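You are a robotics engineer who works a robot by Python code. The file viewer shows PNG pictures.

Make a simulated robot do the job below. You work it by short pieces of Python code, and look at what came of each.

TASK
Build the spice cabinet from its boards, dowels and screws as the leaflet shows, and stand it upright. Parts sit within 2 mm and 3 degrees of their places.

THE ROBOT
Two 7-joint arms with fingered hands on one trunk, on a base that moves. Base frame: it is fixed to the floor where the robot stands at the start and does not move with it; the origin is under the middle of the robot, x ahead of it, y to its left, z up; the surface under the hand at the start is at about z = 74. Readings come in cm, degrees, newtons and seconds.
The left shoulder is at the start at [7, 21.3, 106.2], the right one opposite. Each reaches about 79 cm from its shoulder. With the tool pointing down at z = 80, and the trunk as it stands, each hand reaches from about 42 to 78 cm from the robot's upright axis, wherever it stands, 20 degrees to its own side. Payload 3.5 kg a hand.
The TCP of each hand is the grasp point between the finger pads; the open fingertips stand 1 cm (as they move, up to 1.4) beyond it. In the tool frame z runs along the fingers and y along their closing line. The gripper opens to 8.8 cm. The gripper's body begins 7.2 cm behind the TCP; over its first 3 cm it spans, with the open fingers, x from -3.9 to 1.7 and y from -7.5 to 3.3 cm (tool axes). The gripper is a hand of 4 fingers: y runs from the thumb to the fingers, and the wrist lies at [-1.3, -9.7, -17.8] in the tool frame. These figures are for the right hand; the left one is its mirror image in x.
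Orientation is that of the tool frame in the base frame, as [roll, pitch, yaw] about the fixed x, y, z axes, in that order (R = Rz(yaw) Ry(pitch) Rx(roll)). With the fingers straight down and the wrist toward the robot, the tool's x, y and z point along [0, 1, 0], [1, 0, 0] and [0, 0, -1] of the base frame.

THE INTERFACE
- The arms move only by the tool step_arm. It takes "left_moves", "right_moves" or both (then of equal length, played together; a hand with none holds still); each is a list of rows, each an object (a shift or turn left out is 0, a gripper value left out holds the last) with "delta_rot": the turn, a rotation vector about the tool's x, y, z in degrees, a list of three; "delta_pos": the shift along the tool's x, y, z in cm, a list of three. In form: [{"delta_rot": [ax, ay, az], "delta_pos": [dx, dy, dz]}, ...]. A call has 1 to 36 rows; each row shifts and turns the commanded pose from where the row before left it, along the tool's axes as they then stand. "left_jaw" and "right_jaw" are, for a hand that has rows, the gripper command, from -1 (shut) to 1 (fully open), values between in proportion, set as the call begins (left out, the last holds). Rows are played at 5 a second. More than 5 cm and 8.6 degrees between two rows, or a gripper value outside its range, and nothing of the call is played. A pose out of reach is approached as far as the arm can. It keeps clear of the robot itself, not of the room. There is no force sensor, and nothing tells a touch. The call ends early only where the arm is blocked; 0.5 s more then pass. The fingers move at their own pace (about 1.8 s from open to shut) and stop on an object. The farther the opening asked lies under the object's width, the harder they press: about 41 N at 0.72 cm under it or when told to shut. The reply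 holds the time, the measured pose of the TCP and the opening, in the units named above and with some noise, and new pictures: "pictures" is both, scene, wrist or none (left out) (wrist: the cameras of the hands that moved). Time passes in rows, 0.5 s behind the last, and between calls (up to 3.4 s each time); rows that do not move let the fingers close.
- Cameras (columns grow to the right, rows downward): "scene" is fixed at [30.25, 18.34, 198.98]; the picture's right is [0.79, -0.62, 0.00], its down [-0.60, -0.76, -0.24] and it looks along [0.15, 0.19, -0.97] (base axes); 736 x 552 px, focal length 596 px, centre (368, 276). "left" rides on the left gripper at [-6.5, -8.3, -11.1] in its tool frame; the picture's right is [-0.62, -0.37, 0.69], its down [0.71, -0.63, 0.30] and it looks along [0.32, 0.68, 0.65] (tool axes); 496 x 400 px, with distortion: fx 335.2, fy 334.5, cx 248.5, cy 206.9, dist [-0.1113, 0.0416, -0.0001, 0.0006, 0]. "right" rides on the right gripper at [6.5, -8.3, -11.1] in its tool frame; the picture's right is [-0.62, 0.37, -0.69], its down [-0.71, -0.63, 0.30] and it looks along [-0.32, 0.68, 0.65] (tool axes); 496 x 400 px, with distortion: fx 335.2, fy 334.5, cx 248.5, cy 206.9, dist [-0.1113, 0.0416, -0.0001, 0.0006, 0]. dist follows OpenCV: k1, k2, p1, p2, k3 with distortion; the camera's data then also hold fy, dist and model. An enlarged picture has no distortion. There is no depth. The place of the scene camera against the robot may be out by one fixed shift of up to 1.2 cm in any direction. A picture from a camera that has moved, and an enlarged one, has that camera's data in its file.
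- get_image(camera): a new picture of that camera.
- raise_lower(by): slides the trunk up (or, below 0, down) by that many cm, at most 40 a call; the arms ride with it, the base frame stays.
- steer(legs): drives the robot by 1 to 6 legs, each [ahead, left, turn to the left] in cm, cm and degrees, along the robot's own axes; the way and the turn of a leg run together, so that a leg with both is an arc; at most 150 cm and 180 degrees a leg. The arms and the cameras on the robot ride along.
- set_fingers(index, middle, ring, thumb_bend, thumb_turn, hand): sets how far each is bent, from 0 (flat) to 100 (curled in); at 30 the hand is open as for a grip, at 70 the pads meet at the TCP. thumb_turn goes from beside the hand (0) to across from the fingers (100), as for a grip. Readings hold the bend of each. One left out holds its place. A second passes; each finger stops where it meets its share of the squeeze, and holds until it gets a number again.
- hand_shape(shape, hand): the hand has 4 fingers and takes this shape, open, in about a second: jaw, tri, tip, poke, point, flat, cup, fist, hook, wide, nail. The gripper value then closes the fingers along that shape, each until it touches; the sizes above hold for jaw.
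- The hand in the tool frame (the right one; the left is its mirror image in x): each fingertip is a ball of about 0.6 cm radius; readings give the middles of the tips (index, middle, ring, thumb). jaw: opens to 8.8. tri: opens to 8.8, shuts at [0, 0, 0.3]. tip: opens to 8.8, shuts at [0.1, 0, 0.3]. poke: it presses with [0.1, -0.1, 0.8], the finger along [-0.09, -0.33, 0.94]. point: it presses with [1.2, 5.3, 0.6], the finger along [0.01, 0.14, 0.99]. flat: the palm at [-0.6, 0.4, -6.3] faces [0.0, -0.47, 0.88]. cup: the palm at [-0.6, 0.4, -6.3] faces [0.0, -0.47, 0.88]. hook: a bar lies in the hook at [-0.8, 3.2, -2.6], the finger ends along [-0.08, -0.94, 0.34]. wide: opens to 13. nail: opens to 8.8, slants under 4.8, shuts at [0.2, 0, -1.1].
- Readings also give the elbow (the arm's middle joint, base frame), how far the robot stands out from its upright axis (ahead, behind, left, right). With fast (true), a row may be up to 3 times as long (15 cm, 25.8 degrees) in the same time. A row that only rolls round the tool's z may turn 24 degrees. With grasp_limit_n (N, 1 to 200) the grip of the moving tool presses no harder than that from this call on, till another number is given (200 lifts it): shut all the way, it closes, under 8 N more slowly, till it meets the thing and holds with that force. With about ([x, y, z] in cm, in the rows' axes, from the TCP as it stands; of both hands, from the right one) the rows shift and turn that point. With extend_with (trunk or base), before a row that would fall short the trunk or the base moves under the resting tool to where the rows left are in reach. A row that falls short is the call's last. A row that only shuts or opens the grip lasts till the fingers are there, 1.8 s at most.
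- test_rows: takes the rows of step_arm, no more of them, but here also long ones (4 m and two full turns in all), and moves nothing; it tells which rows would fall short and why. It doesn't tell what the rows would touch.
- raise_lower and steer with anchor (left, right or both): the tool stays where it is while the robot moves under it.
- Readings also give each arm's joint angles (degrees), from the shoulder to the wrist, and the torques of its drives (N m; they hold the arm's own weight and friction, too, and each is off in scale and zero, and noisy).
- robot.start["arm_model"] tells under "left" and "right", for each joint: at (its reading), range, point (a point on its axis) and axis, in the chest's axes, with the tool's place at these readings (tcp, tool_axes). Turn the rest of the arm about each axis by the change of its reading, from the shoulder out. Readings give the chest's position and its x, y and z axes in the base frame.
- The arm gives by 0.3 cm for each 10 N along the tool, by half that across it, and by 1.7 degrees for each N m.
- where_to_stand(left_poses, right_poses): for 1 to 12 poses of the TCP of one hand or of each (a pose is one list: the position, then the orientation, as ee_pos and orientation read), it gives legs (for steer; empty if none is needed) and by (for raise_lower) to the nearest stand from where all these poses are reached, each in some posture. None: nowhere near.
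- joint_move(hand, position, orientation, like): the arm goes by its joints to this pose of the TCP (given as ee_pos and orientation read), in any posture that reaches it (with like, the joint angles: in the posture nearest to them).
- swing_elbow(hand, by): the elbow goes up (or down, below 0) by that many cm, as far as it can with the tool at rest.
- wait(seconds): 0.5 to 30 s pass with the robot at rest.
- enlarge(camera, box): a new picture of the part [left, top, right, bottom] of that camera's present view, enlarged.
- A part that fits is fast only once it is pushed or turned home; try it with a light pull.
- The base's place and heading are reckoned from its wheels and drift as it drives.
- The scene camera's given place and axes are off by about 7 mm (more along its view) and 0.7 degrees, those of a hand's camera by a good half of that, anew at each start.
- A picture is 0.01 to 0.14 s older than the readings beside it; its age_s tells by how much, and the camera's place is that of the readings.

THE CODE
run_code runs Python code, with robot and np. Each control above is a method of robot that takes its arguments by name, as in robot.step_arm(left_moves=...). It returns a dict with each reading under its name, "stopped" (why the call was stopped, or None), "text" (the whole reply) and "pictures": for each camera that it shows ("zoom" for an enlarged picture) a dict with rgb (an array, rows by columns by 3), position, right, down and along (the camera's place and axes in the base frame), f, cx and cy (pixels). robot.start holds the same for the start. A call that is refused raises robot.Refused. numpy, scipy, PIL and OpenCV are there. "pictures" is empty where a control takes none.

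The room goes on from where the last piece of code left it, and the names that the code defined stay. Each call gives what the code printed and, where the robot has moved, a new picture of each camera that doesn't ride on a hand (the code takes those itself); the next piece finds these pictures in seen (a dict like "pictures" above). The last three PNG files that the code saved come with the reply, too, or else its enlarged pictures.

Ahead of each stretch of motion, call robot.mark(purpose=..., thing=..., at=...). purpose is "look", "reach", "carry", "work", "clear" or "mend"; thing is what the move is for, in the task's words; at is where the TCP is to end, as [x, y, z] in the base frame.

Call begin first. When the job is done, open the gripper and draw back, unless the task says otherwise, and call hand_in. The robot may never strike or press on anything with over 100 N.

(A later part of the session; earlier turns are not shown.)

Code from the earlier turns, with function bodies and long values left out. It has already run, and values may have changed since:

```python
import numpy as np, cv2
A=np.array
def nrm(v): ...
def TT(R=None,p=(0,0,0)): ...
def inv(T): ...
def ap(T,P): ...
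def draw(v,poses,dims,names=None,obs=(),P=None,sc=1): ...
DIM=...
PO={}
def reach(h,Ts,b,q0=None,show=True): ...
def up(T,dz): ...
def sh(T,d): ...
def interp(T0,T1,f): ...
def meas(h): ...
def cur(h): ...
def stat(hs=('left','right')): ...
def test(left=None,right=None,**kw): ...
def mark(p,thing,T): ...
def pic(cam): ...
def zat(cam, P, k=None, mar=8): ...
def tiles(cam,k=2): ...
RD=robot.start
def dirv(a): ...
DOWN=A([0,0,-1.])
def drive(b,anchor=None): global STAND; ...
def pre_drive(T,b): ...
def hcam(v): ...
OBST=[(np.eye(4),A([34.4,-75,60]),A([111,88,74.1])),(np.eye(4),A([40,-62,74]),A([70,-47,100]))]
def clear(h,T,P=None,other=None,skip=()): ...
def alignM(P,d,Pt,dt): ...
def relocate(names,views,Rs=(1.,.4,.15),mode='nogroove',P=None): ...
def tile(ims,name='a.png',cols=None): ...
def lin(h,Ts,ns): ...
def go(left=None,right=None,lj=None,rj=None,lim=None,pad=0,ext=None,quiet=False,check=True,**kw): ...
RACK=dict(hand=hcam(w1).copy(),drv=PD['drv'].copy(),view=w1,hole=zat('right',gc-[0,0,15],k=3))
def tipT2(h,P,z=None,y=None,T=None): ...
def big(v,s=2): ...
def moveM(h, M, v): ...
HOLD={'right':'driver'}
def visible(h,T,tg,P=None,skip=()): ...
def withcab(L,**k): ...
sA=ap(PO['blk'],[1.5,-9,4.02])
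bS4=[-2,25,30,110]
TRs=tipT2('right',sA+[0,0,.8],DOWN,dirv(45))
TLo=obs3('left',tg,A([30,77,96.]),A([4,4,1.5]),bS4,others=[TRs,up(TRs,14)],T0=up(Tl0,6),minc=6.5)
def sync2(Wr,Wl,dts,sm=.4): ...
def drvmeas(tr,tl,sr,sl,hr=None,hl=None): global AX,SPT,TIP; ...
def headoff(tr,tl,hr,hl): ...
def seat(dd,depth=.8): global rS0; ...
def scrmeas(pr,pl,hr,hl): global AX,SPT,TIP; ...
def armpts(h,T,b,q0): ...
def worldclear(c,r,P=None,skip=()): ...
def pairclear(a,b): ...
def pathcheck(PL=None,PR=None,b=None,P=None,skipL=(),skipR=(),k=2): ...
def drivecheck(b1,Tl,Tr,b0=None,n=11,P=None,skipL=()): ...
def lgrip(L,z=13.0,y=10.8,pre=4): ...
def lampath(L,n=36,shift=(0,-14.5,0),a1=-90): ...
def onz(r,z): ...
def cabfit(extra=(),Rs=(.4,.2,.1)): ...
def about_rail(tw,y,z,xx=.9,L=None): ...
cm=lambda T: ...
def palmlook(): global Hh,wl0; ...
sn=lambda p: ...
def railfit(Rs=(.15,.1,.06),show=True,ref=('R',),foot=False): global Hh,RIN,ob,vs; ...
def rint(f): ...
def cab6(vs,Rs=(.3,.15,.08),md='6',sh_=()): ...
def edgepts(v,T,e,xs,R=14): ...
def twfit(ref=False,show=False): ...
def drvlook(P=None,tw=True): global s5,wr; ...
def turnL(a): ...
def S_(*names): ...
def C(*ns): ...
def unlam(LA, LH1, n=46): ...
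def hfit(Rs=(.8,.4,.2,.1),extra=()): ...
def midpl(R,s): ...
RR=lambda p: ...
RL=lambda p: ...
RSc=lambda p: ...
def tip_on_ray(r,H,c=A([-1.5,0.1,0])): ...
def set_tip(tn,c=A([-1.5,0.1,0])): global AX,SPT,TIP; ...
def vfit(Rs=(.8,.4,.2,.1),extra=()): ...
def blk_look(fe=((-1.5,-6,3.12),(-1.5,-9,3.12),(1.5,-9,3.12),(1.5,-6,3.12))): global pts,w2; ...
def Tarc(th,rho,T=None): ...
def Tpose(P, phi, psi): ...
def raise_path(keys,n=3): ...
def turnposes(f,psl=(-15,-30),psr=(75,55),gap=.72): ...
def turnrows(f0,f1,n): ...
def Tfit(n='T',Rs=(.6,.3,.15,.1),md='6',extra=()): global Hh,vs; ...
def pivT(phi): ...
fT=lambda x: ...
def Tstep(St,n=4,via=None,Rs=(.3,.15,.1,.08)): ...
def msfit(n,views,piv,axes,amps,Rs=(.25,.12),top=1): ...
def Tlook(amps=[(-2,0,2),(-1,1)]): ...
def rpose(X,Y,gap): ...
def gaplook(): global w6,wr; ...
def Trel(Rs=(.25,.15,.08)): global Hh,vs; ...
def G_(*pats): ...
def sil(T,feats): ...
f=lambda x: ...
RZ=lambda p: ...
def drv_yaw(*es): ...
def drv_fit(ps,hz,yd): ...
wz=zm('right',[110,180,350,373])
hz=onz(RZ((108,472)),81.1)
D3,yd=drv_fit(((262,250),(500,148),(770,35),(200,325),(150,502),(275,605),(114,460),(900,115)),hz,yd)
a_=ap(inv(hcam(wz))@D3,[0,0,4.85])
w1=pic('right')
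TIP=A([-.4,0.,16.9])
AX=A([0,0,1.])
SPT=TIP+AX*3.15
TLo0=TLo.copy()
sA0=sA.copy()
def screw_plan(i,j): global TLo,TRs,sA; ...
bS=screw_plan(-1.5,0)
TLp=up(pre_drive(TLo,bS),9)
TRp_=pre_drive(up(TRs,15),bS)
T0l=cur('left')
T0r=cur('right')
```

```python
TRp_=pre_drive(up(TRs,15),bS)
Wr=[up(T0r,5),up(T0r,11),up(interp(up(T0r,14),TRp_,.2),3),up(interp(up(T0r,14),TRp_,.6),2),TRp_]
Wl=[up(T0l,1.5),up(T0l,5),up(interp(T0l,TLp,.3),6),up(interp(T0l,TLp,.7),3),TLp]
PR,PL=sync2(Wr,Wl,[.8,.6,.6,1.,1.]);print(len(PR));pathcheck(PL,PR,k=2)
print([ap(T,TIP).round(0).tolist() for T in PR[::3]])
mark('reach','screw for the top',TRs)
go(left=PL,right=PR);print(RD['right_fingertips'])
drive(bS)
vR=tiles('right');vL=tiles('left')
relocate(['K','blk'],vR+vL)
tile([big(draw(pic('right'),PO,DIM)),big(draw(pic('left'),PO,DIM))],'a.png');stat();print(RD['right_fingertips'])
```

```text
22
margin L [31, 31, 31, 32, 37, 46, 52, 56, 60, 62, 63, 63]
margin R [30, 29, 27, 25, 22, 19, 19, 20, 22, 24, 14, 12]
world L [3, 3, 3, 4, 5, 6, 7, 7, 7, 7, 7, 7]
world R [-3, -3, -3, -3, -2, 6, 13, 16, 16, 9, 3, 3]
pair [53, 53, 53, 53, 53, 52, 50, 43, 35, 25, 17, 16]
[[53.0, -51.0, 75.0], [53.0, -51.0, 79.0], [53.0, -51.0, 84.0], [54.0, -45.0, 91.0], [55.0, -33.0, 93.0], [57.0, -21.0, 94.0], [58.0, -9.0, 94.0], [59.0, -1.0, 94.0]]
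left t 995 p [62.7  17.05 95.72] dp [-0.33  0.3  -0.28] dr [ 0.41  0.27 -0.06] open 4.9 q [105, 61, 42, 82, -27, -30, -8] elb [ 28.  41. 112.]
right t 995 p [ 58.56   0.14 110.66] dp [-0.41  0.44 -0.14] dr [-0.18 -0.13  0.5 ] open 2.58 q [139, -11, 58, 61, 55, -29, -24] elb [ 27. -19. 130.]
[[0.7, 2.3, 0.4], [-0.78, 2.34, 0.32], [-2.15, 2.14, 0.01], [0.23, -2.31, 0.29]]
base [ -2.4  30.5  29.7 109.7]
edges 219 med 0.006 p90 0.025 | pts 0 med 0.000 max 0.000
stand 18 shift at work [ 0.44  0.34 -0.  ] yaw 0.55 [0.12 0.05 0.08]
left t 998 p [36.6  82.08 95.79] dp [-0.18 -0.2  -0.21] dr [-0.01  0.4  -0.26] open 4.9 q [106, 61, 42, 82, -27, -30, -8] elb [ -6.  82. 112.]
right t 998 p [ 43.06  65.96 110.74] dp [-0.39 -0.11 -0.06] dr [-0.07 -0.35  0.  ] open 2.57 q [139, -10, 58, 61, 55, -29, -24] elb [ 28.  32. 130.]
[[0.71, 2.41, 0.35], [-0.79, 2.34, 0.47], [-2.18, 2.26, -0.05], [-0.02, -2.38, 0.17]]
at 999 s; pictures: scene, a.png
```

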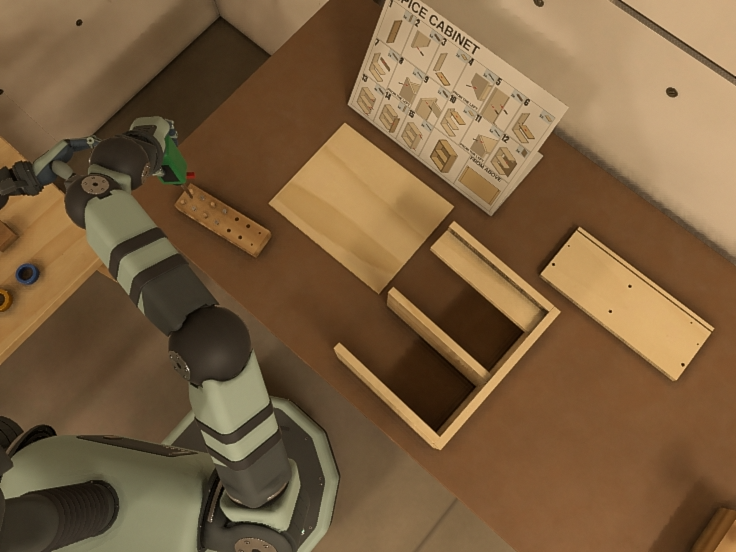

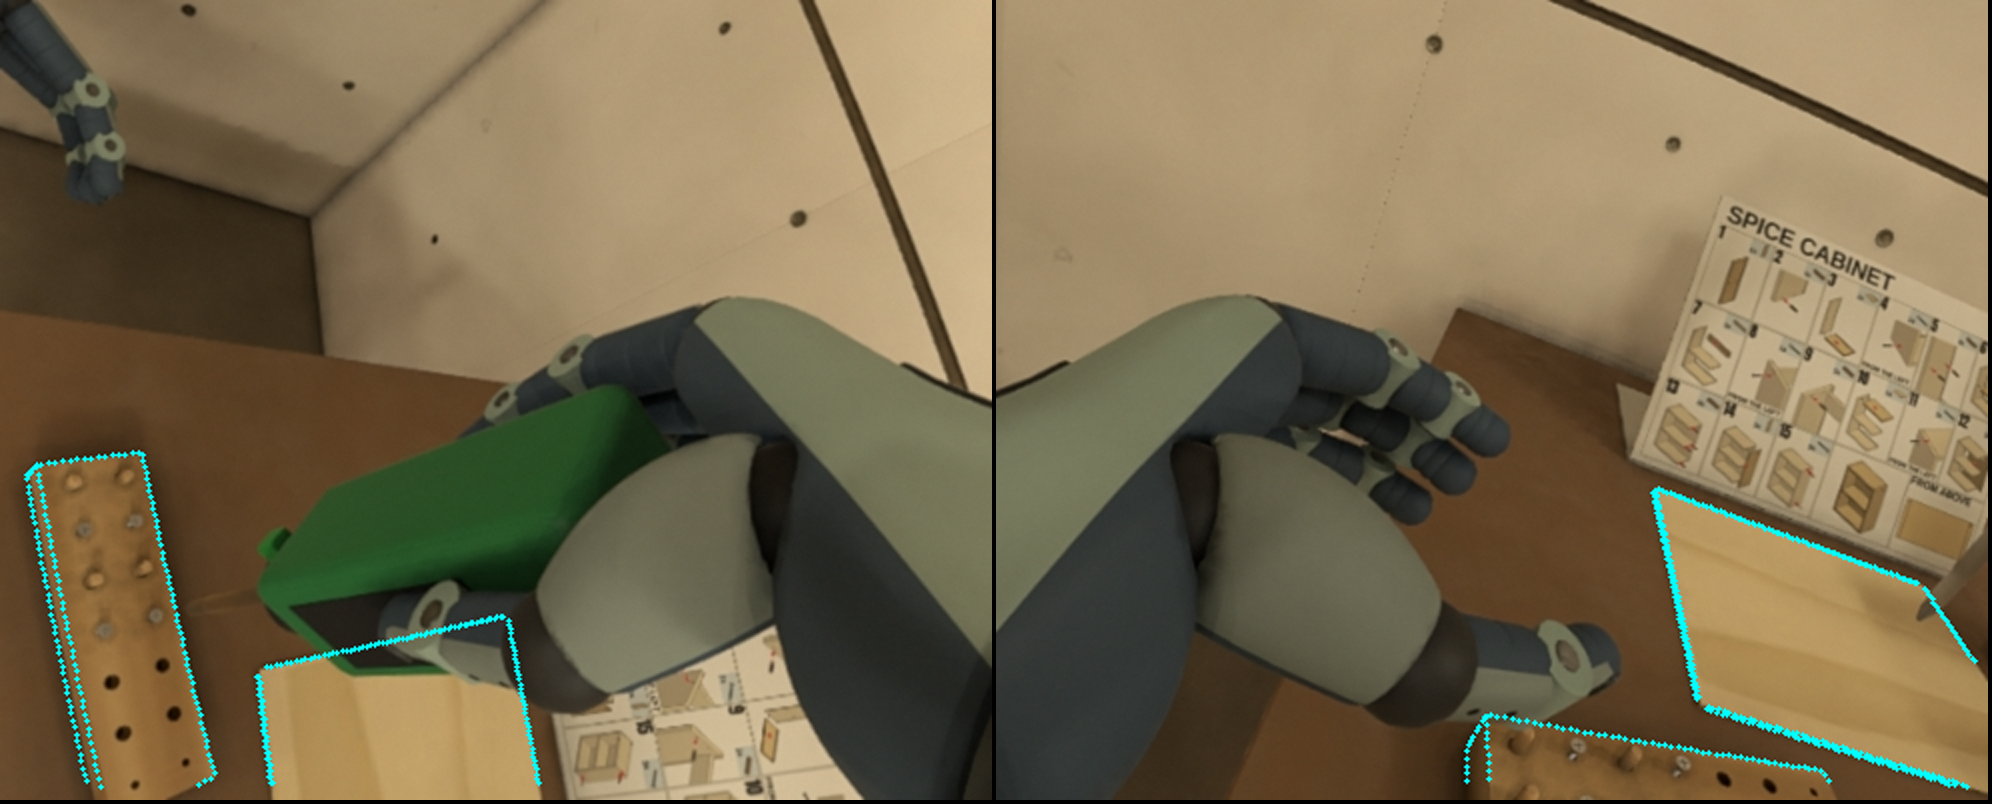

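```python
go(right=[up(TRs,5),(up(TRs,.7),8)],left=[(TLo,8)])
tp=ap(meas('right'),TIP)
wr=zat('right',[sA,tp+[0,0,3.5]],k=6);wl=zat('left',[sA,tp+[0,0,3.5]],k=5)
tile([big(draw(wr,PO,DIM,[],P=[sA,ap(hcam(wr),TIP)])),big(draw(wl,PO,DIM,[],P=[sA,ap(hcam(wr),TIP)]))],'a.png');print(RD['right_fingertips'])
```

```text
left t 1001 p [37.07 82.42 86.79] dp [-0.21 -0.19 -0.21] dr [-0.01  0.4  -0.07] open 4.9 q [85, 54, 47, 68, -40, -31, -6] elb [ -2.  81. 106.]
right t 1001 p [43.59 66.36 96.43] dp [-0.26 -0.01 -0.07] dr [-0.07 -0.35  0.3 ] open 2.61 q [126, -8, 56, 76, 47, -8, -15] elb [ 33.  33. 125.]
[[0.53, 2.3, 0.32], [-0.86, 2.27, 0.25], [-2.16, 2.25, 0.05], [0.25, -2.41, 0.26]]
at 1001 s; pictures: scene, a.png
```

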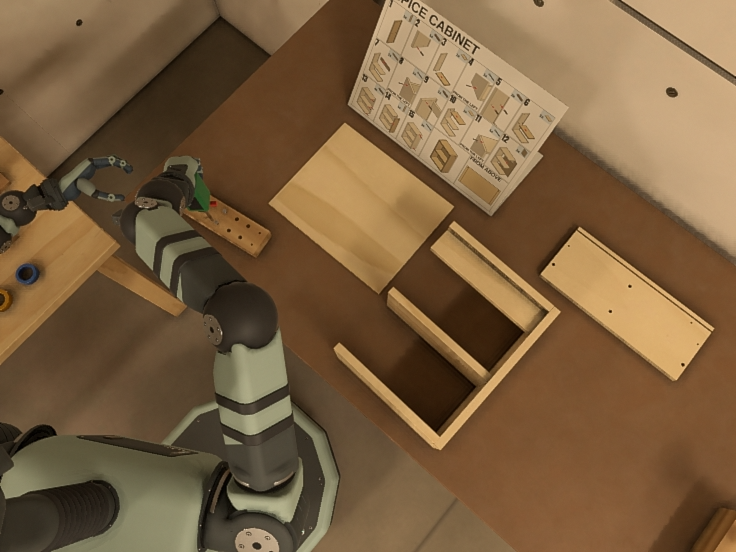

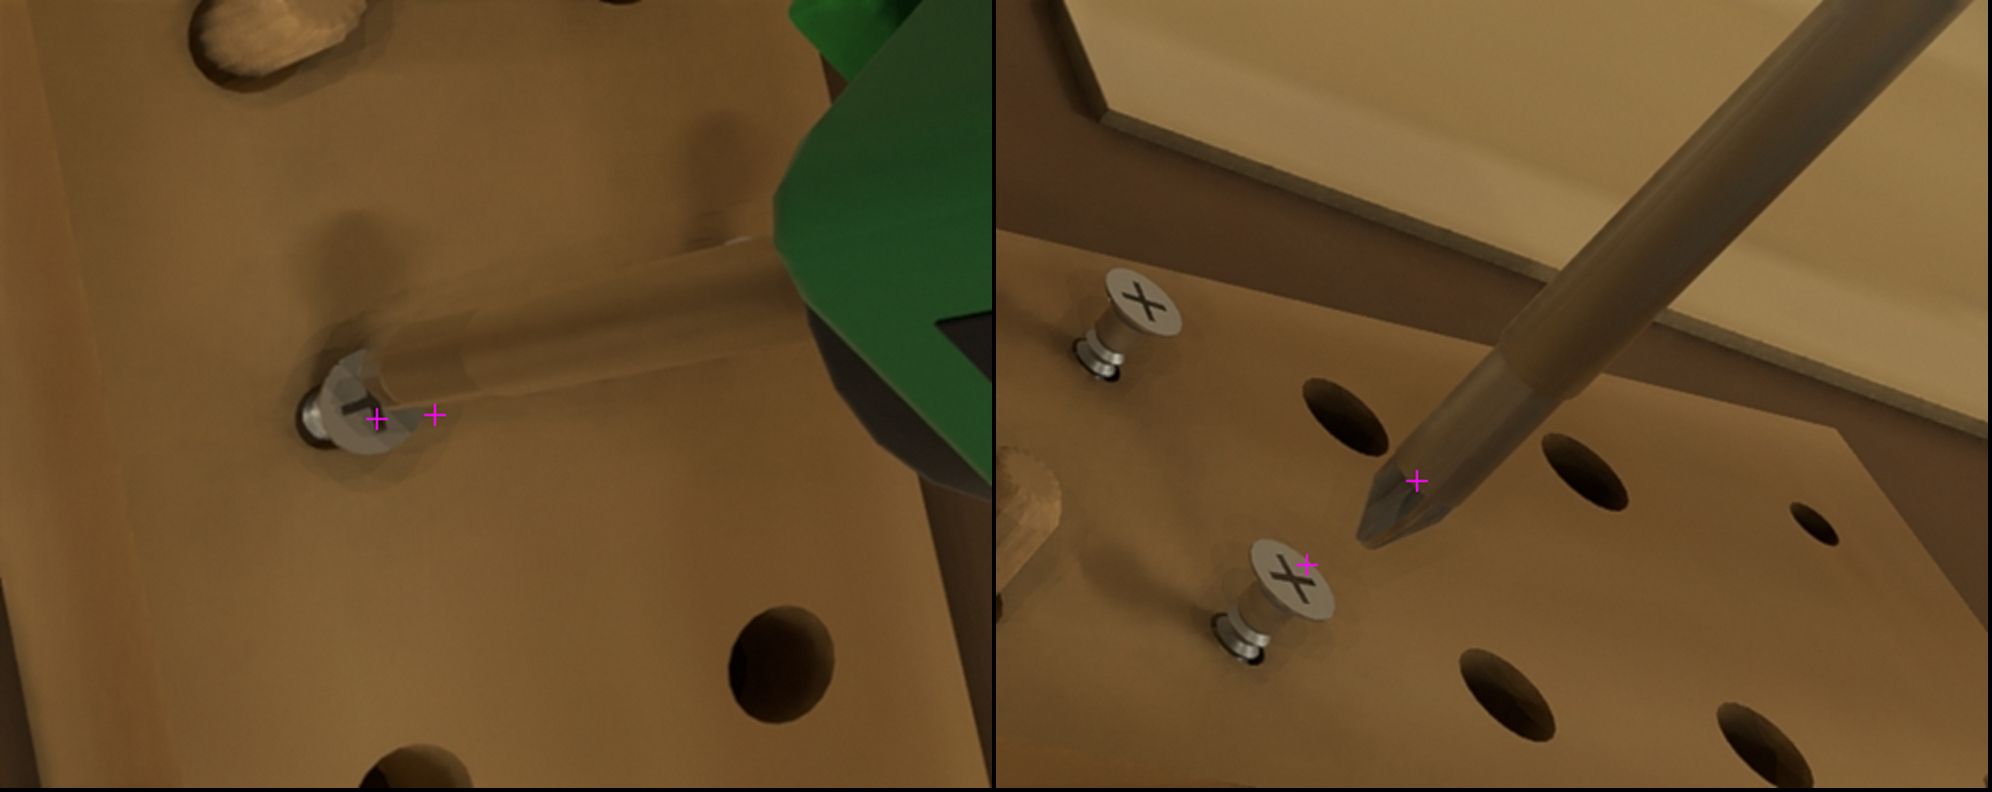

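```python
def enh(v,box,s=4):
    im=v['rgb'][box[1]//2:box[3]//2,box[0]//2:box[2]//2].astype(float);im=cv2.resize(im,None,fx=2*s,fy=2*s,interpolation=cv2.INTER_CUBIC)
    lo,hi=np.percentile(im,1,axis=(0,1)),np.percentile(im,99,axis=(0,1));return np.clip((im-lo)/(hi-lo)*255,0,255).astype(np.uint8)
tile([enh(wr,(280,200,840,480),3)],'a.png')
```

```text
at 1001 s; pictures: a.png
```

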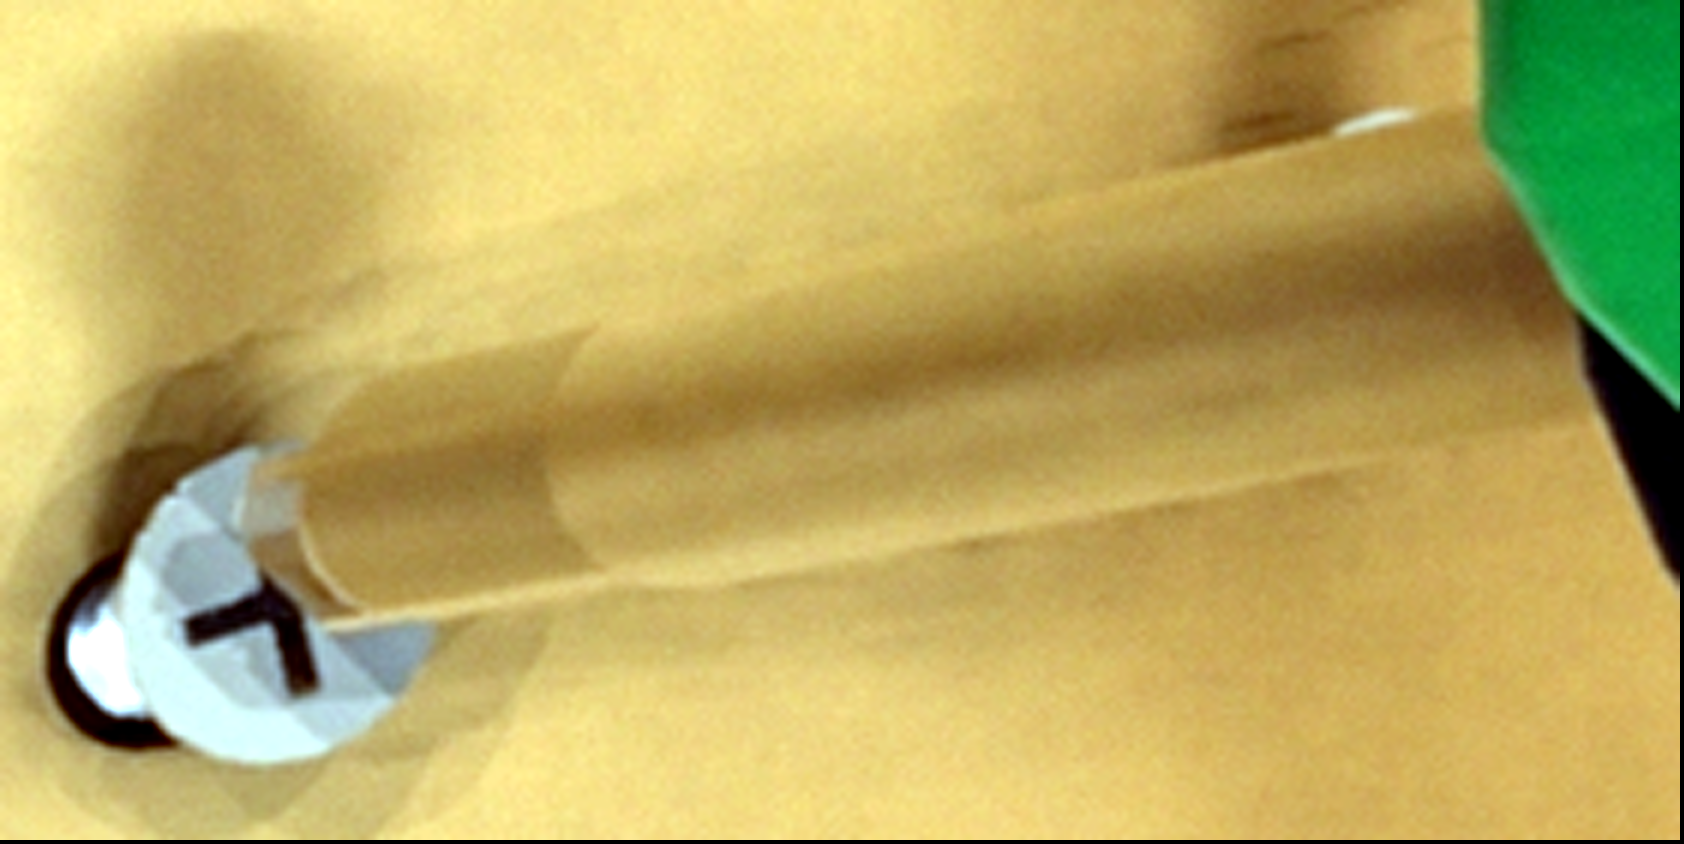

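```python
Pt,d,Ps=drvmeas((361,375),(1365,542),[(513,294),(763,234),(520,394),(800,342)],[(1503,332),(1822,3),(1580,396),(1972,3)],(371.7,401),(1292,579))
```

```text
tip [43.65 66.35 79.05] [0.041 0.041] dir [-0.009  0.024 -1.   ] TIP [ 0.1   0.   17.38] AX [0.027 0.007 1.   ]
head [44.11 66.19 77.98] [0.055 0.055] [ 0.46 -0.15 -1.08]
at 1001 s; pictures: none, as the robot has not moved
```

```python
T1=moveM('right',alignM(Pt,d,Ps+[0,0,.35],DOWN),wr)
go(right=lin('right',[up(T1,.35),T1],[2,2]),quiet=True)
wr=zat('right',[Ps,Ps+[0,0,3]],k=6);wl=zat('left',[Ps,Ps+[0,0,3]],k=6)
tile([big(wr),big(wl)],'a.png');tile([enh(wr,(300,260,660,500),3)],'b.png')
```

```text
at 1002 s; pictures: scene, a.png, b.png
```

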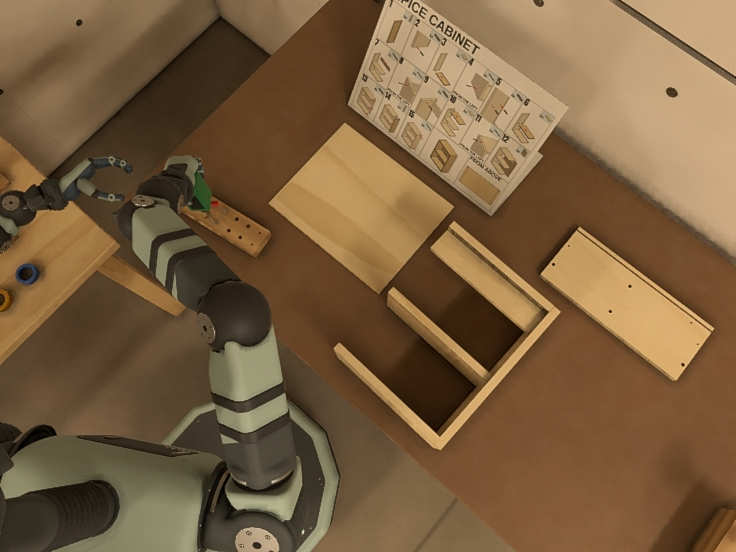

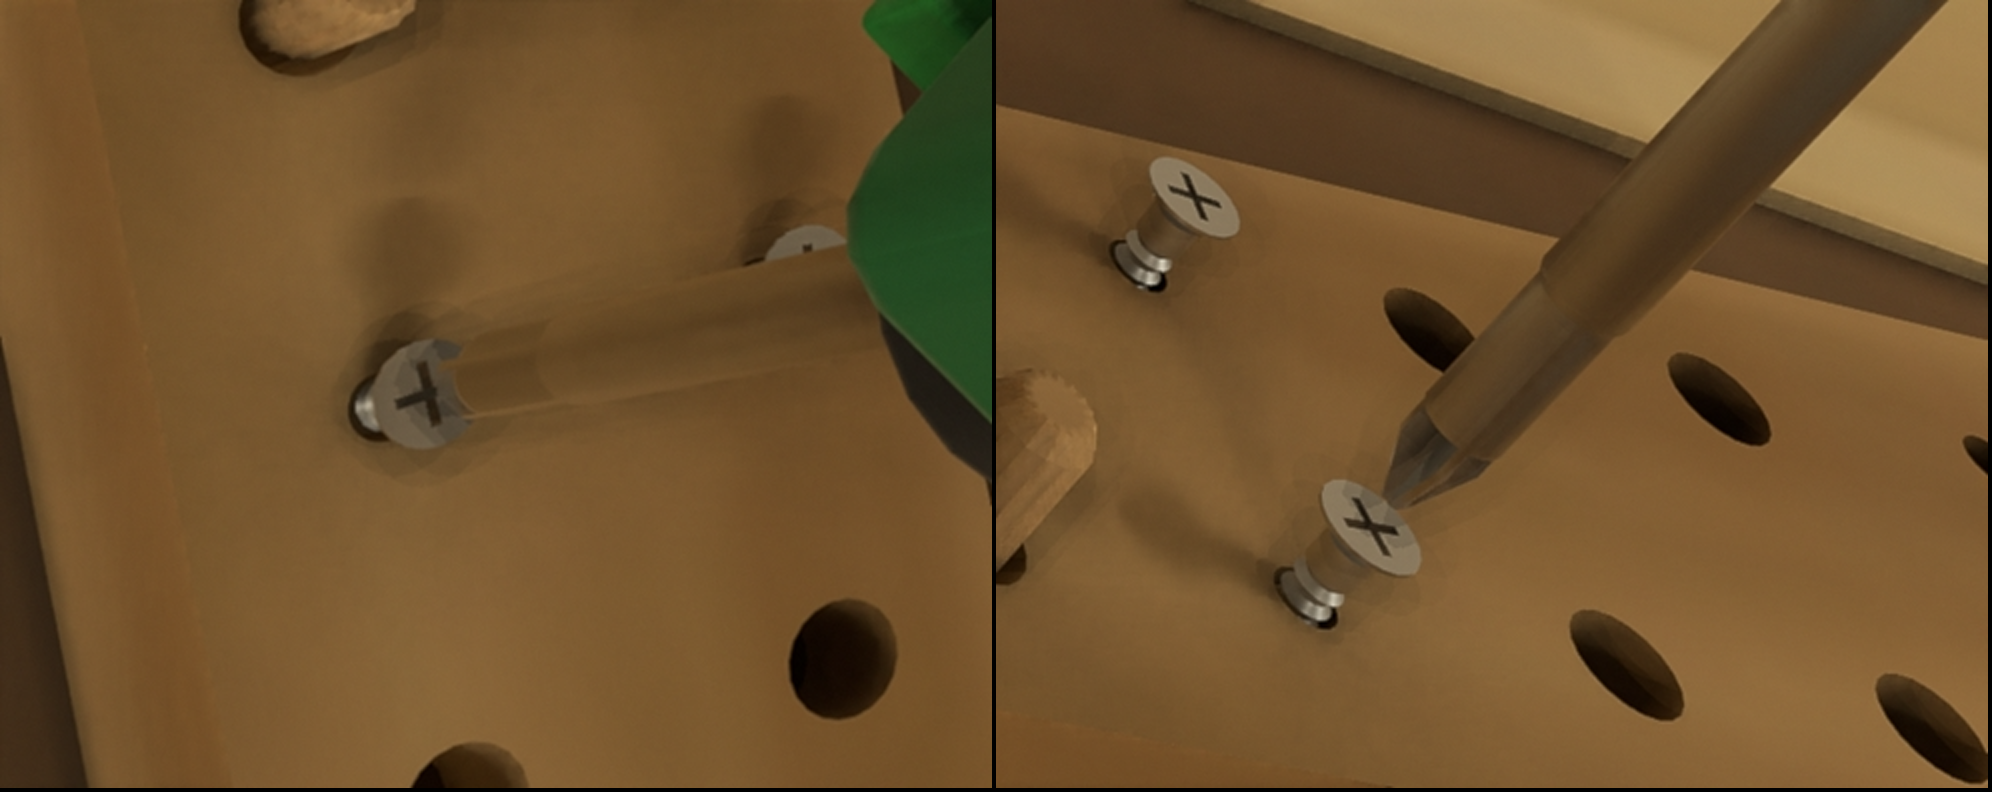

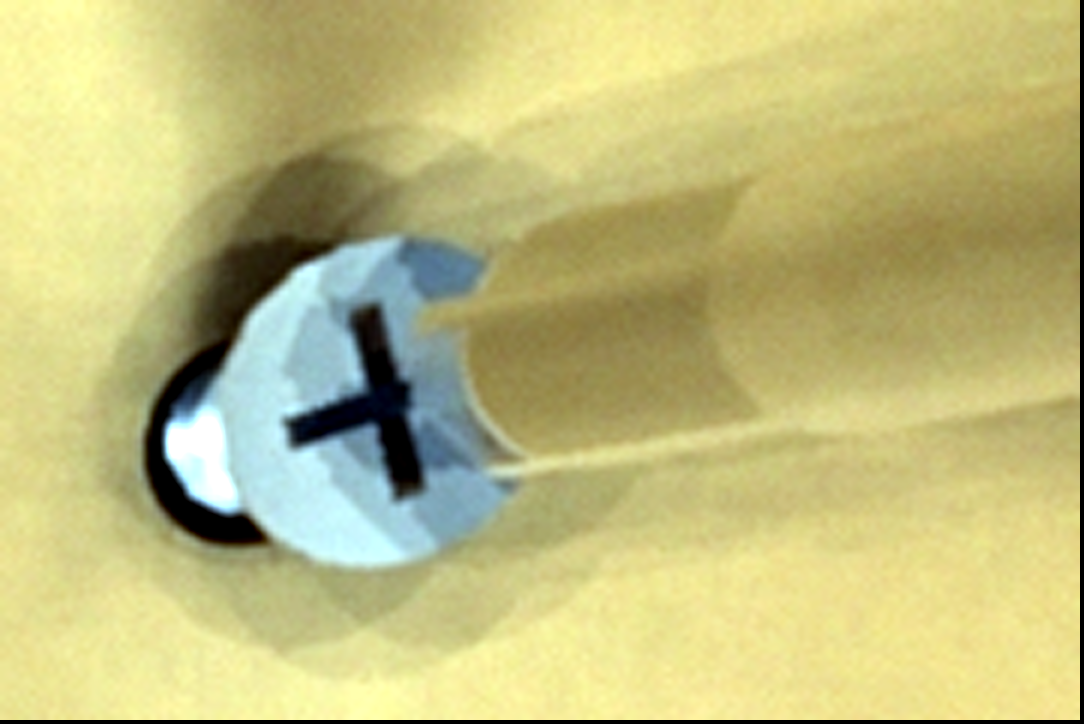

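```python
Pt,Ps=headoff((437.3,386),(1393,500),(429,394),(1371,527))
mark('work','seat the bit in the screw',up(cur('right'),-1.1))
seat(Ps-Pt)
wr=zat('right',[Ps,Ps+[0,0,3]],k=6);wl=zat('left',[Ps,Ps+[0,0,3]],k=6)
tile([big(wr),big(wl)],'a.png')
```

```text
[ 0.05 -0.05 -0.35] [0.014 0.014 0.005 0.005]
right t 1003 p [43.91 66.59 94.92] dp [-0.3  -0.01  0.3 ] dr [ 0.13 -0.22 -0.01] open 2.61 q [124, -10, 54, 73, 47, -8, -16] elb [ 32.  34. 124.]
[-0.6 -1.  -8.6]
at 1004 s; pictures: scene, a.png
```

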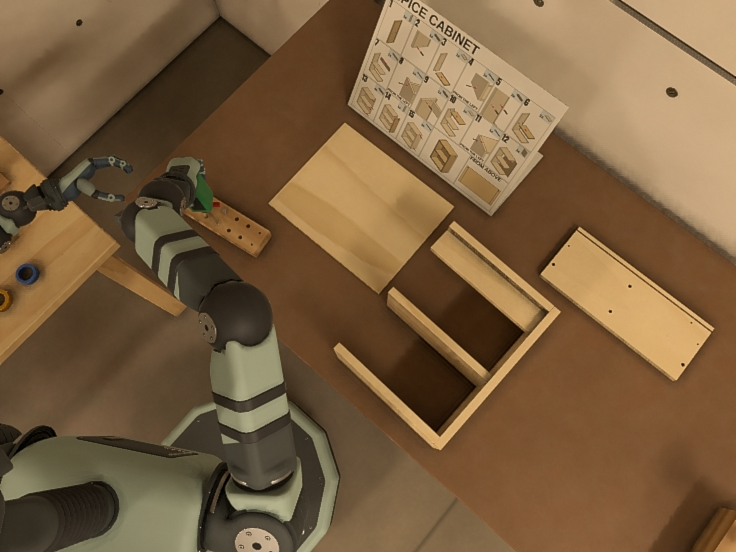

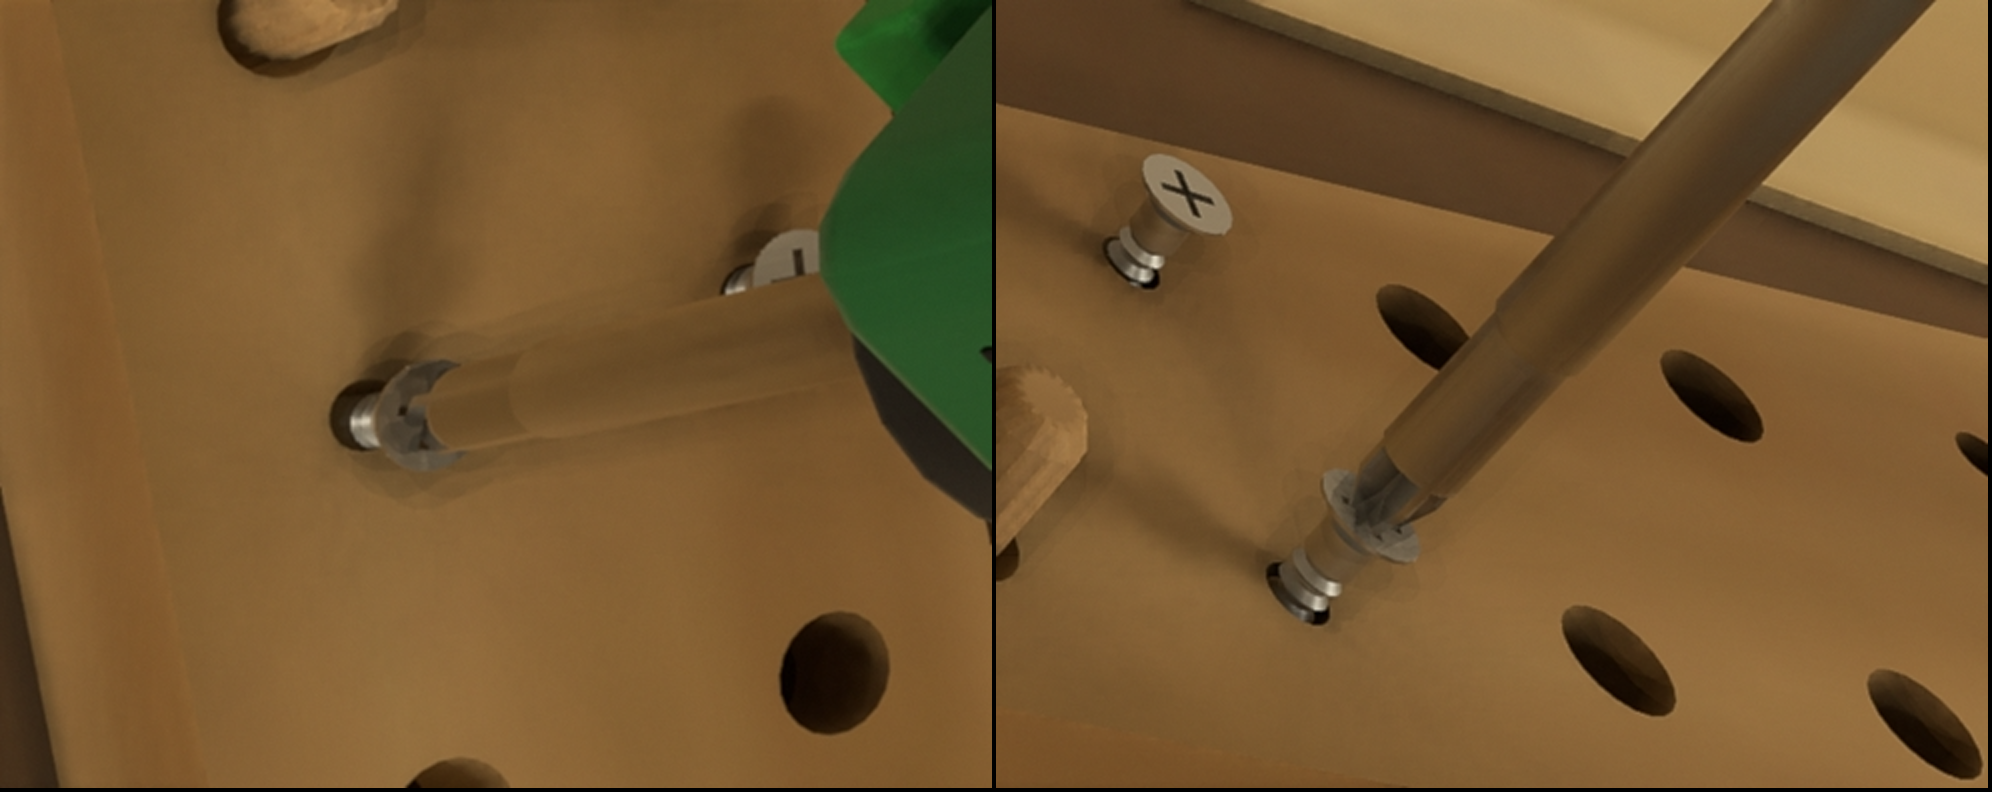

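```python
T6=cur('right')
mark('carry','screw for the top',up(T6,6))
go(right=[(up(T6,1.2),2.5),(up(T6,3.6),4),(up(T6,5.5),7)])
tp=ap(meas('right'),TIP)
wr=zat('right',tp+[0,0,-1],k=6);wl=zat('left',[tp+[0,0,-3.4],tp+[0,0,1.5]],k=5)
tile([big(wr),big(wl)],'a.png');print(RD['right_fingertips'])
```

```text
right t 1007 p [ 43.88  66.67 100.13] dp [-0.32  0.06  0.01] dr [-0.01 -0.22  0.08] open 2.59 q [129, -9, 57, 70, 51, -14, -18] elb [ 31.  33. 127.]
[[0.77, 2.36, 0.29], [-0.76, 2.26, 0.3], [-2.35, 2.22, -0.08], [0.3, -2.49, 0.31]]
at 1007 s; pictures: scene, a.png
```

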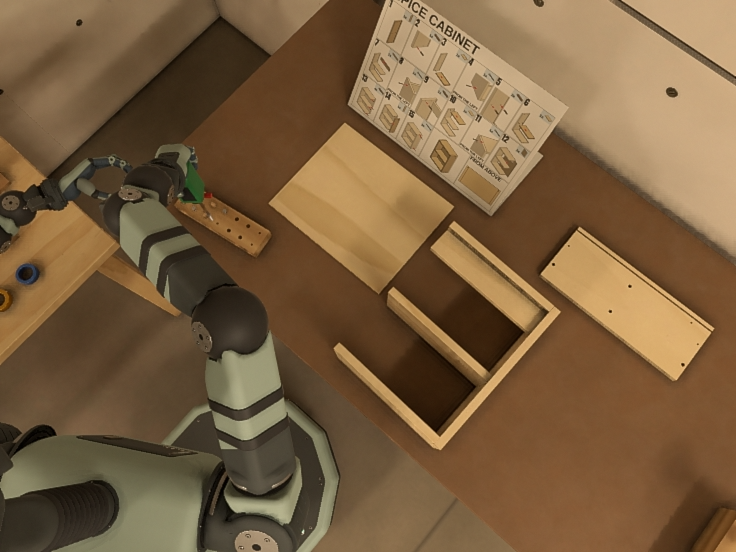

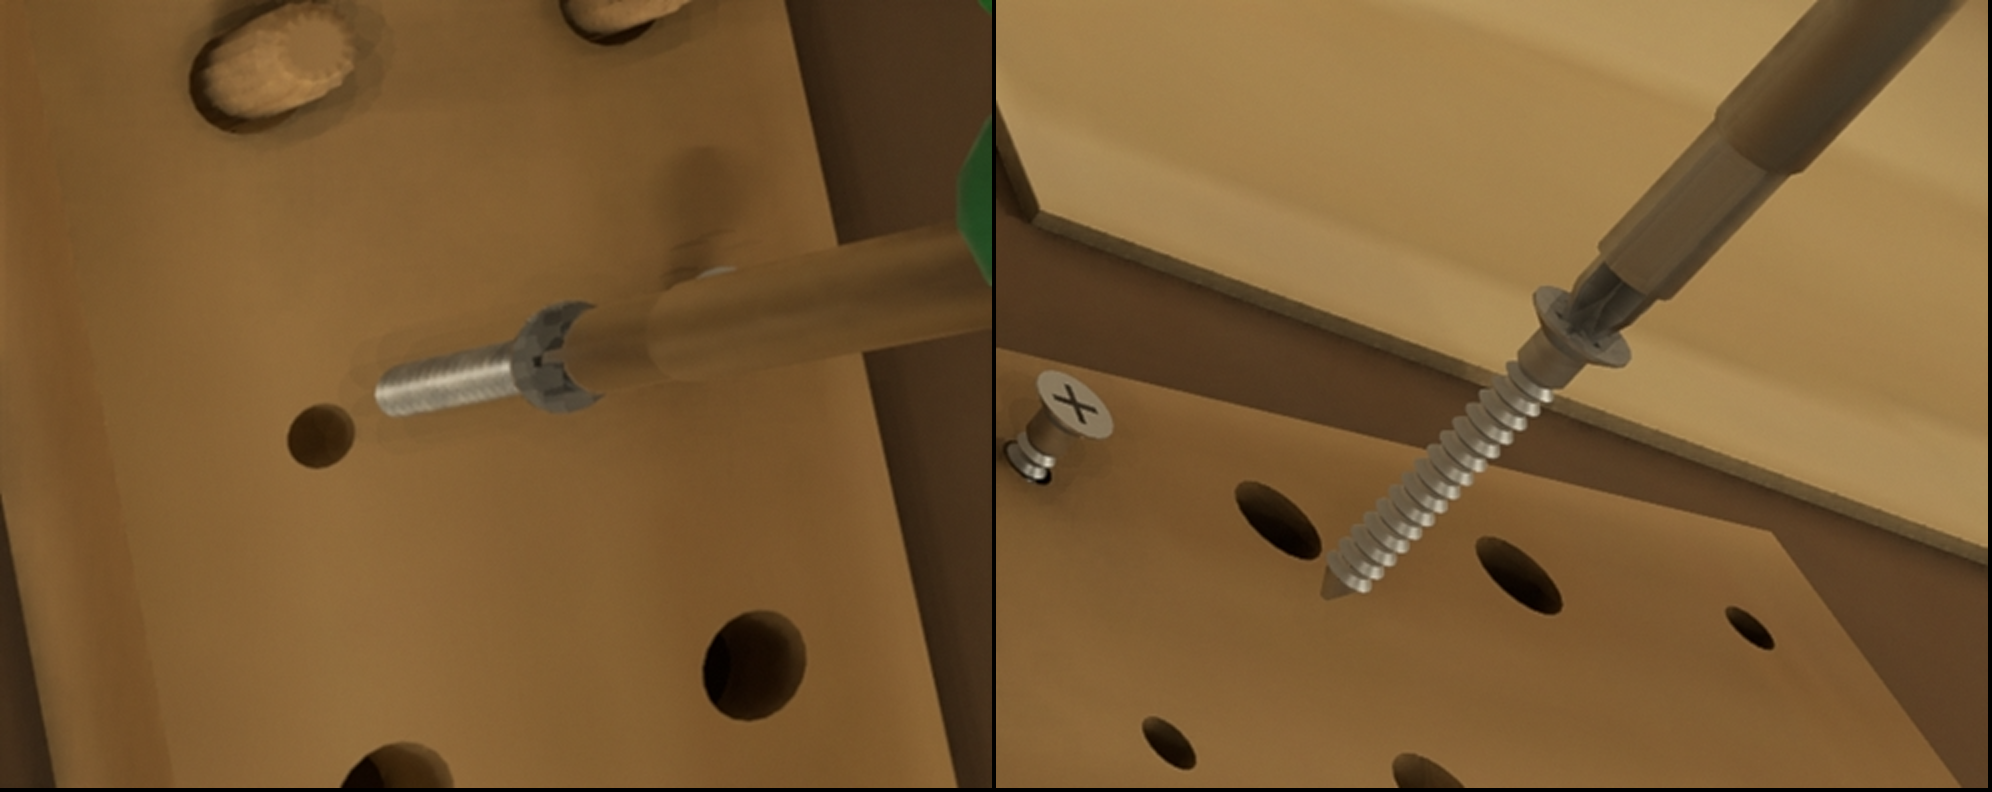

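```python
Sp,Hd=scrmeas((385,394),(1325,598),(568,357),(1582,326))
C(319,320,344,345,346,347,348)
```

```text
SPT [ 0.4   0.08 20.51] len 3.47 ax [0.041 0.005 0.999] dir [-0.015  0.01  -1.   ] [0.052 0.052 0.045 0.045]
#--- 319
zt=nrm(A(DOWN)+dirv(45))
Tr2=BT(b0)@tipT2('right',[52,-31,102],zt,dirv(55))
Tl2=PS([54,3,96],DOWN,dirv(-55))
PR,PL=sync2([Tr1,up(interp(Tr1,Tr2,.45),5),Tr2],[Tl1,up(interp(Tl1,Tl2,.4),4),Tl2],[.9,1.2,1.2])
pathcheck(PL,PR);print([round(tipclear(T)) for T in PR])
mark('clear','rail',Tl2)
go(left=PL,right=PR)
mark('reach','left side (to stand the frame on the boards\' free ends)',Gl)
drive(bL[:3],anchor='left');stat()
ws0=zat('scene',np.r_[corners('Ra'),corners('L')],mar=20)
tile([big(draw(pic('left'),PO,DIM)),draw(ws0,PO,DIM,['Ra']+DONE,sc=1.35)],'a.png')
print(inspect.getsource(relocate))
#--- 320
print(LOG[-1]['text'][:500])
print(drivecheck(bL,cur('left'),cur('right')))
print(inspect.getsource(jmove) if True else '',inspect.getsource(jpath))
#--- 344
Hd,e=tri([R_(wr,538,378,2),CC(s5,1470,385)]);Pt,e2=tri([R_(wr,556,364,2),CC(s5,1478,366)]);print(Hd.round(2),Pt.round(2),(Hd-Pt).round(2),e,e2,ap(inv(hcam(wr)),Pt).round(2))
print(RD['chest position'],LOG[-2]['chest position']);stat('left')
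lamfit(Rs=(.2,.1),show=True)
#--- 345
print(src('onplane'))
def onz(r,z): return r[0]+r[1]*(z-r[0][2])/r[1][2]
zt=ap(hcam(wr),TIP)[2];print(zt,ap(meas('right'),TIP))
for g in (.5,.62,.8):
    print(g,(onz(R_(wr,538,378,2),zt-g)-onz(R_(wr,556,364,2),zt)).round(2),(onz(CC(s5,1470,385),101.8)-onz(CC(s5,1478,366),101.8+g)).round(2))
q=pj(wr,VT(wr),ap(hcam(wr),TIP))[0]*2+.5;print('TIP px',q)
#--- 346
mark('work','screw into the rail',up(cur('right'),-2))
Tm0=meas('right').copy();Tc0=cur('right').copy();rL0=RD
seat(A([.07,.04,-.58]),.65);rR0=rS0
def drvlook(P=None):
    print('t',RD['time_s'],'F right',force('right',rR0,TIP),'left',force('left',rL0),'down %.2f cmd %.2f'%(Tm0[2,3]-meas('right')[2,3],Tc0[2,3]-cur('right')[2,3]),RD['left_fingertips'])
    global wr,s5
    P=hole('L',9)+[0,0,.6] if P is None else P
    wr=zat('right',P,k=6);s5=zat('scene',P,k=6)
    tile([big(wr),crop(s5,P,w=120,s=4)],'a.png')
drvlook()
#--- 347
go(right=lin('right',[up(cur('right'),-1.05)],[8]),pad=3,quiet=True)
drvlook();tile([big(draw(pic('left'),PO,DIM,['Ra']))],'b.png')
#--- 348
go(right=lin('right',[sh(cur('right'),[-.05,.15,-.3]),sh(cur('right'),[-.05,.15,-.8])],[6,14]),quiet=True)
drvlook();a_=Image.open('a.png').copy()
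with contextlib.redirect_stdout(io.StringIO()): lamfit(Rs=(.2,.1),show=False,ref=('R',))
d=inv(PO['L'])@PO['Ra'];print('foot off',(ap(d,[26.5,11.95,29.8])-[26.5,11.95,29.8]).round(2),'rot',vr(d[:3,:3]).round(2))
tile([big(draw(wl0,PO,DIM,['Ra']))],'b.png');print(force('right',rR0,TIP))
at 1007 s; pictures: none, as the robot has not moved
```

```python
TIP=SPT-nrm([.034,.006,1])*3.15;AX=nrm([.034,.006,1]);print(TIP)
LH=PO['L'].copy();LP=lampath(LH,n=44);LA=LP[-1];print(LA.round(2));Hs=ap(LA,[0,9,33.25]);print(Hs)
Gl=lgrip(LH,12.8)
for b in([14.6,13.4,3.5,110],[14.6,11,3.5,110],[14.6,11,3.5,116],[14.6,13.4,8,114],[14.6,13.4,3.5,116]):
    print(b,'L %.0f'%reach('left',[up(Gl,9),Gl]+[lgrip(T,12.8) for T in LP[5::5]]+[lgrip(LA,12.8)],b,show=False),[(y_,round(reach('right',[tipT2('right',Hs+[0,0,h_],DOWN,dirv(y_)) for h_ in(6.5,3.2,0)],b,show=False))) for y_ in(45,65,85,105)])
```

```text
[ 0.29254133  0.06320295 17.35827266]
[[ 0.0000e+00  4.0000e-02  1.0000e+00  3.9650e+01]
 [ 0.0000e+00  1.0000e+00 -4.0000e-02  1.3260e+01]
 [-1.0000e+00  0.0000e+00 -0.0000e+00  1.0048e+02]
 [ 0.0000e+00  0.0000e+00  0.0000e+00  1.0000e+00]]
[ 73.20909382  21.00972416 100.48455114]
[14.6, 13.4, 3.5, 110] L 21 [(45, 11), (65, 5), (85, -12), (105, -33)]
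[14.6, 11, 3.5, 110] L 25 [(45, 4), (65, -4), (85, -18), (105, -39)]
[14.6, 11, 3.5, 116] L 24 [(45, 12), (65, 14), (85, 1), (105, -18)]
[14.6, 13.4, 8, 114] L 15 [(45, 20), (65, 23), (85, 21), (105, -8)]
[14.6, 13.4, 3.5, 116] L 20 [(45, 16), (65, 18), (85, 11), (105, -13)]
at 1007 s; pictures: none, as the robot has not moved
```

```python
res=[]
for v_ in(12,14,16):
  for a_ in(2,5,8):
    b=[14.8,v_,a_,110];mL=reach('left',[up(Gl,9),Gl]+[lgrip(T,12.8) for T in LP[5::5]]+[lgrip(LA,12.8)],b,show=False)
    mR=[(round(reach('right',[tipT2('right',Hs+[0,0,h_],DOWN,dirv(y_)) for h_ in(5.5,3.2,0)],b,show=False)),y_) for y_ in(25,40,55)]
    print(b,round(mL),mR)
```

```text
[14.8, 12, 2, 110] 25 [(2, 25), (7, 40), (6, 55)]
[14.8, 12, 5, 110] 22 [(6, 25), (10, 40), (13, 55)]
[14.8, 12, 8, 110] 18 [(9, 25), (14, 40), (17, 55)]
[14.8, 14, 2, 110] 22 [(5, 25), (10, 40), (12, 55)]
[14.8, 14, 5, 110] 18 [(8, 25), (13, 40), (16, 55)]
[14.8, 14, 8, 110] 14 [(11, 25), (16, 40), (20, 55)]
[14.8, 16, 2, 110] 18 [(8, 25), (13, 40), (15, 55)]
[14.8, 16, 5, 110] 14 [(11, 25), (16, 40), (19, 55)]
[14.8, 16, 8, 110] 10 [(14, 25), (19, 40), (22, 55)]
at 1007 s; pictures: none, as the robot has not moved
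```

```python
bL=[14.6,13,6,110]
TRk=tipT2('right',[63,-20,101],DOWN,dirv(35));print(reach('right',[TRk],bL))
TLp=pre_drive(up(Gl,10),bL);TRp_=pre_drive(TRk,bL);print(TLp[:3,3],ap(TRp_,TIP))
drivecheck(bL,TLp,TRp_)
T0l=cur('left');T0r=cur('right')
Wr=[up(T0r,4),up(interp(T0r,TRp_,.25),8),up(interp(T0r,TRp_,.6),5),TRp_]
Wl=[up(T0l,3),up(interp(T0l,TLp,.15),6),up(interp(T0l,TLp,.55),5),TLp]
PR,PL=sync2(Wr,Wl,[.5,.9,1.1,1.2]);print(len(PR));pathcheck(PL,PR,k=2);test(left=PL,right=PR)
# clearance of the parked right hand while the frame tips
print(min(worldclear(*armpts('right',TRk,bL,RD['right_joint angles'])[:2],withcab(T)) for T in LP[::3]),min(pairclear(armpts('right',TRk,bL,RD['right_joint angles']),armpts('left',lgrip(T,12.8),bL,[110,6,76,107,40,-2,-80])) for T in LP[::4]))
```

```text
q [164.   7. -54.  82. -75. -44. -11.] err 0.0 mar 6 elb [ 34. -12. 137.] wr [ 55. -26. 136.]
5.734478686466919
[36.11332118 35.09841699 94.78455114] [ 55.45574259  20.16709325 101.        ]
[[ 6  6  6  6  6  7  8  7  6  6  7]
 [11 11 11 12 10 10 10 12 15 19 22]
 [-2  0  2  4  5  7  9 10 12 13 15]]
22
margin L [46, 50, 53, 56, 57, 49, 43, 38, 37, 38, 29, 27]
margin R [15, 14, 20, 26, 23, 21, 18, 15, 11, 7, 2, 2]
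world L [6, 8, 10, 12, 14, 17, 19, 19, 18, 12, 7, 6]
world R [3, 5, 9, 12, 15, 18, 18, 14, 11, 10, 11, 11]
pair [15, 15, 17, 20, 21, 19, 18, 17, 16, 17, 17, 18]
22 rows: every row is in reach
left fingertips at the last pose, as now bent (base frame): [[29.4, 37.0, 94.1], [30.7, 37.6, 94.1], [32.0, 38.3, 94.4], [27.0, 42.8, 94.3]]
right fingertips at the last pose, as now bent (base frame): [[49.9, 31.2, 118.0], [51.3, 30.5, 118.1], [52.7, 30.0, 118.4], [48.6, 26.5, 118.0]]
12.14552430367291 11.865687398954897
at 1007 s; pictures: scene
```

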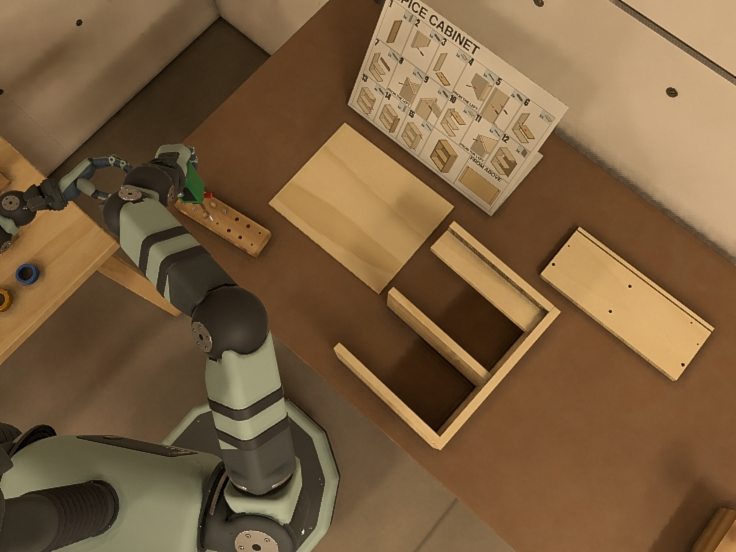

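```python
q0=RD['right_joint angles']
for y_ in(45,55,65): print(y_,reach('right',[tipT2('right',Hs+[0,0,h_],DOWN,dirv(y_)) for h_ in(5.5,3.2,0)],bL,q0,show=(y_==55)))
res=[]
for u_ in(62,68,73):
  for v_ in(-16,-22):
    for z_ in(96,100):
      for y_ in(10,30,50):
        for tl in(0,20):
            T=tipT2('right',[u_,v_,z_],nrm(A(DOWN)+dirv(y_)*np.tan(np.radians(tl))),dirv(y_));a=armpts('right',T,bL,q0)
            res.append((round(a[2]),round(min(worldclear(a[0],a[1],withcab(Tq)) for Tq in LP[:24:4]),1),u_,v_,z_,y_,tl))
res.sort(reverse=True);print([r for r in res if r[1]>7 and r[-1]==0][:8]);print([r for r in res if r[1]>7][:8])
```

```text
45 14.006964910917876
 q [141.  -7.  29.  37.  -2. -71. -25.] err 0.0 mar 16 elb [ 44.  -0. 131.] wr [ 68.  13. 141.]
 q [141.  -5.  38.  44.  20. -64. -43.] err 0.0 mar 18 elb [ 43.  -1. 131.] wr [ 68.  13. 139.]
 q [138.  -3.  51.  47.  41. -55. -59.] err 0.0 mar 20 elb [ 44.  -2. 131.] wr [ 68.  13. 136.]
55 15.92166361051832
65 16.08052950997106
[(26, np.float64(13.6), 73, -22, 100, 50, 0), (24, np.float64(12.1), 73, -22, 96, 50, 0), (22, np.float64(7.9), 73, -16, 100, 50, 0), (19, np.float64(13.6), 73, -22, 100, 30, 0), (19, np.float64(12.1), 73, -22, 96, 30, 0), (19, np.float64(7.9), 73, -16, 100, 30, 0), (16, np.float64(13.6), 73, -22, 100, 10, 0), (16, np.float64(12.1), 73, -22, 96, 10, 0)]
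[(26, np.float64(13.6), 73, -22, 100, 50, 0), (24, np.float64(12.1), 73, -22, 96, 50, 0), (22, np.float64(7.9), 73, -16, 100, 50, 0), (19, np.float64(13.6), 73, -22, 100, 30, 0), (19, np.float64(12.1), 73, -22, 96, 30, 0), (19, np.float64(7.9), 73, -16, 100, 30, 0), (16, np.float64(13.6), 73, -22, 100, 10, 0), (16, np.float64(12.9), 73, -22, 100, 50, 20)]
at 1007 s; pictures: none, as the robot has not moved
```

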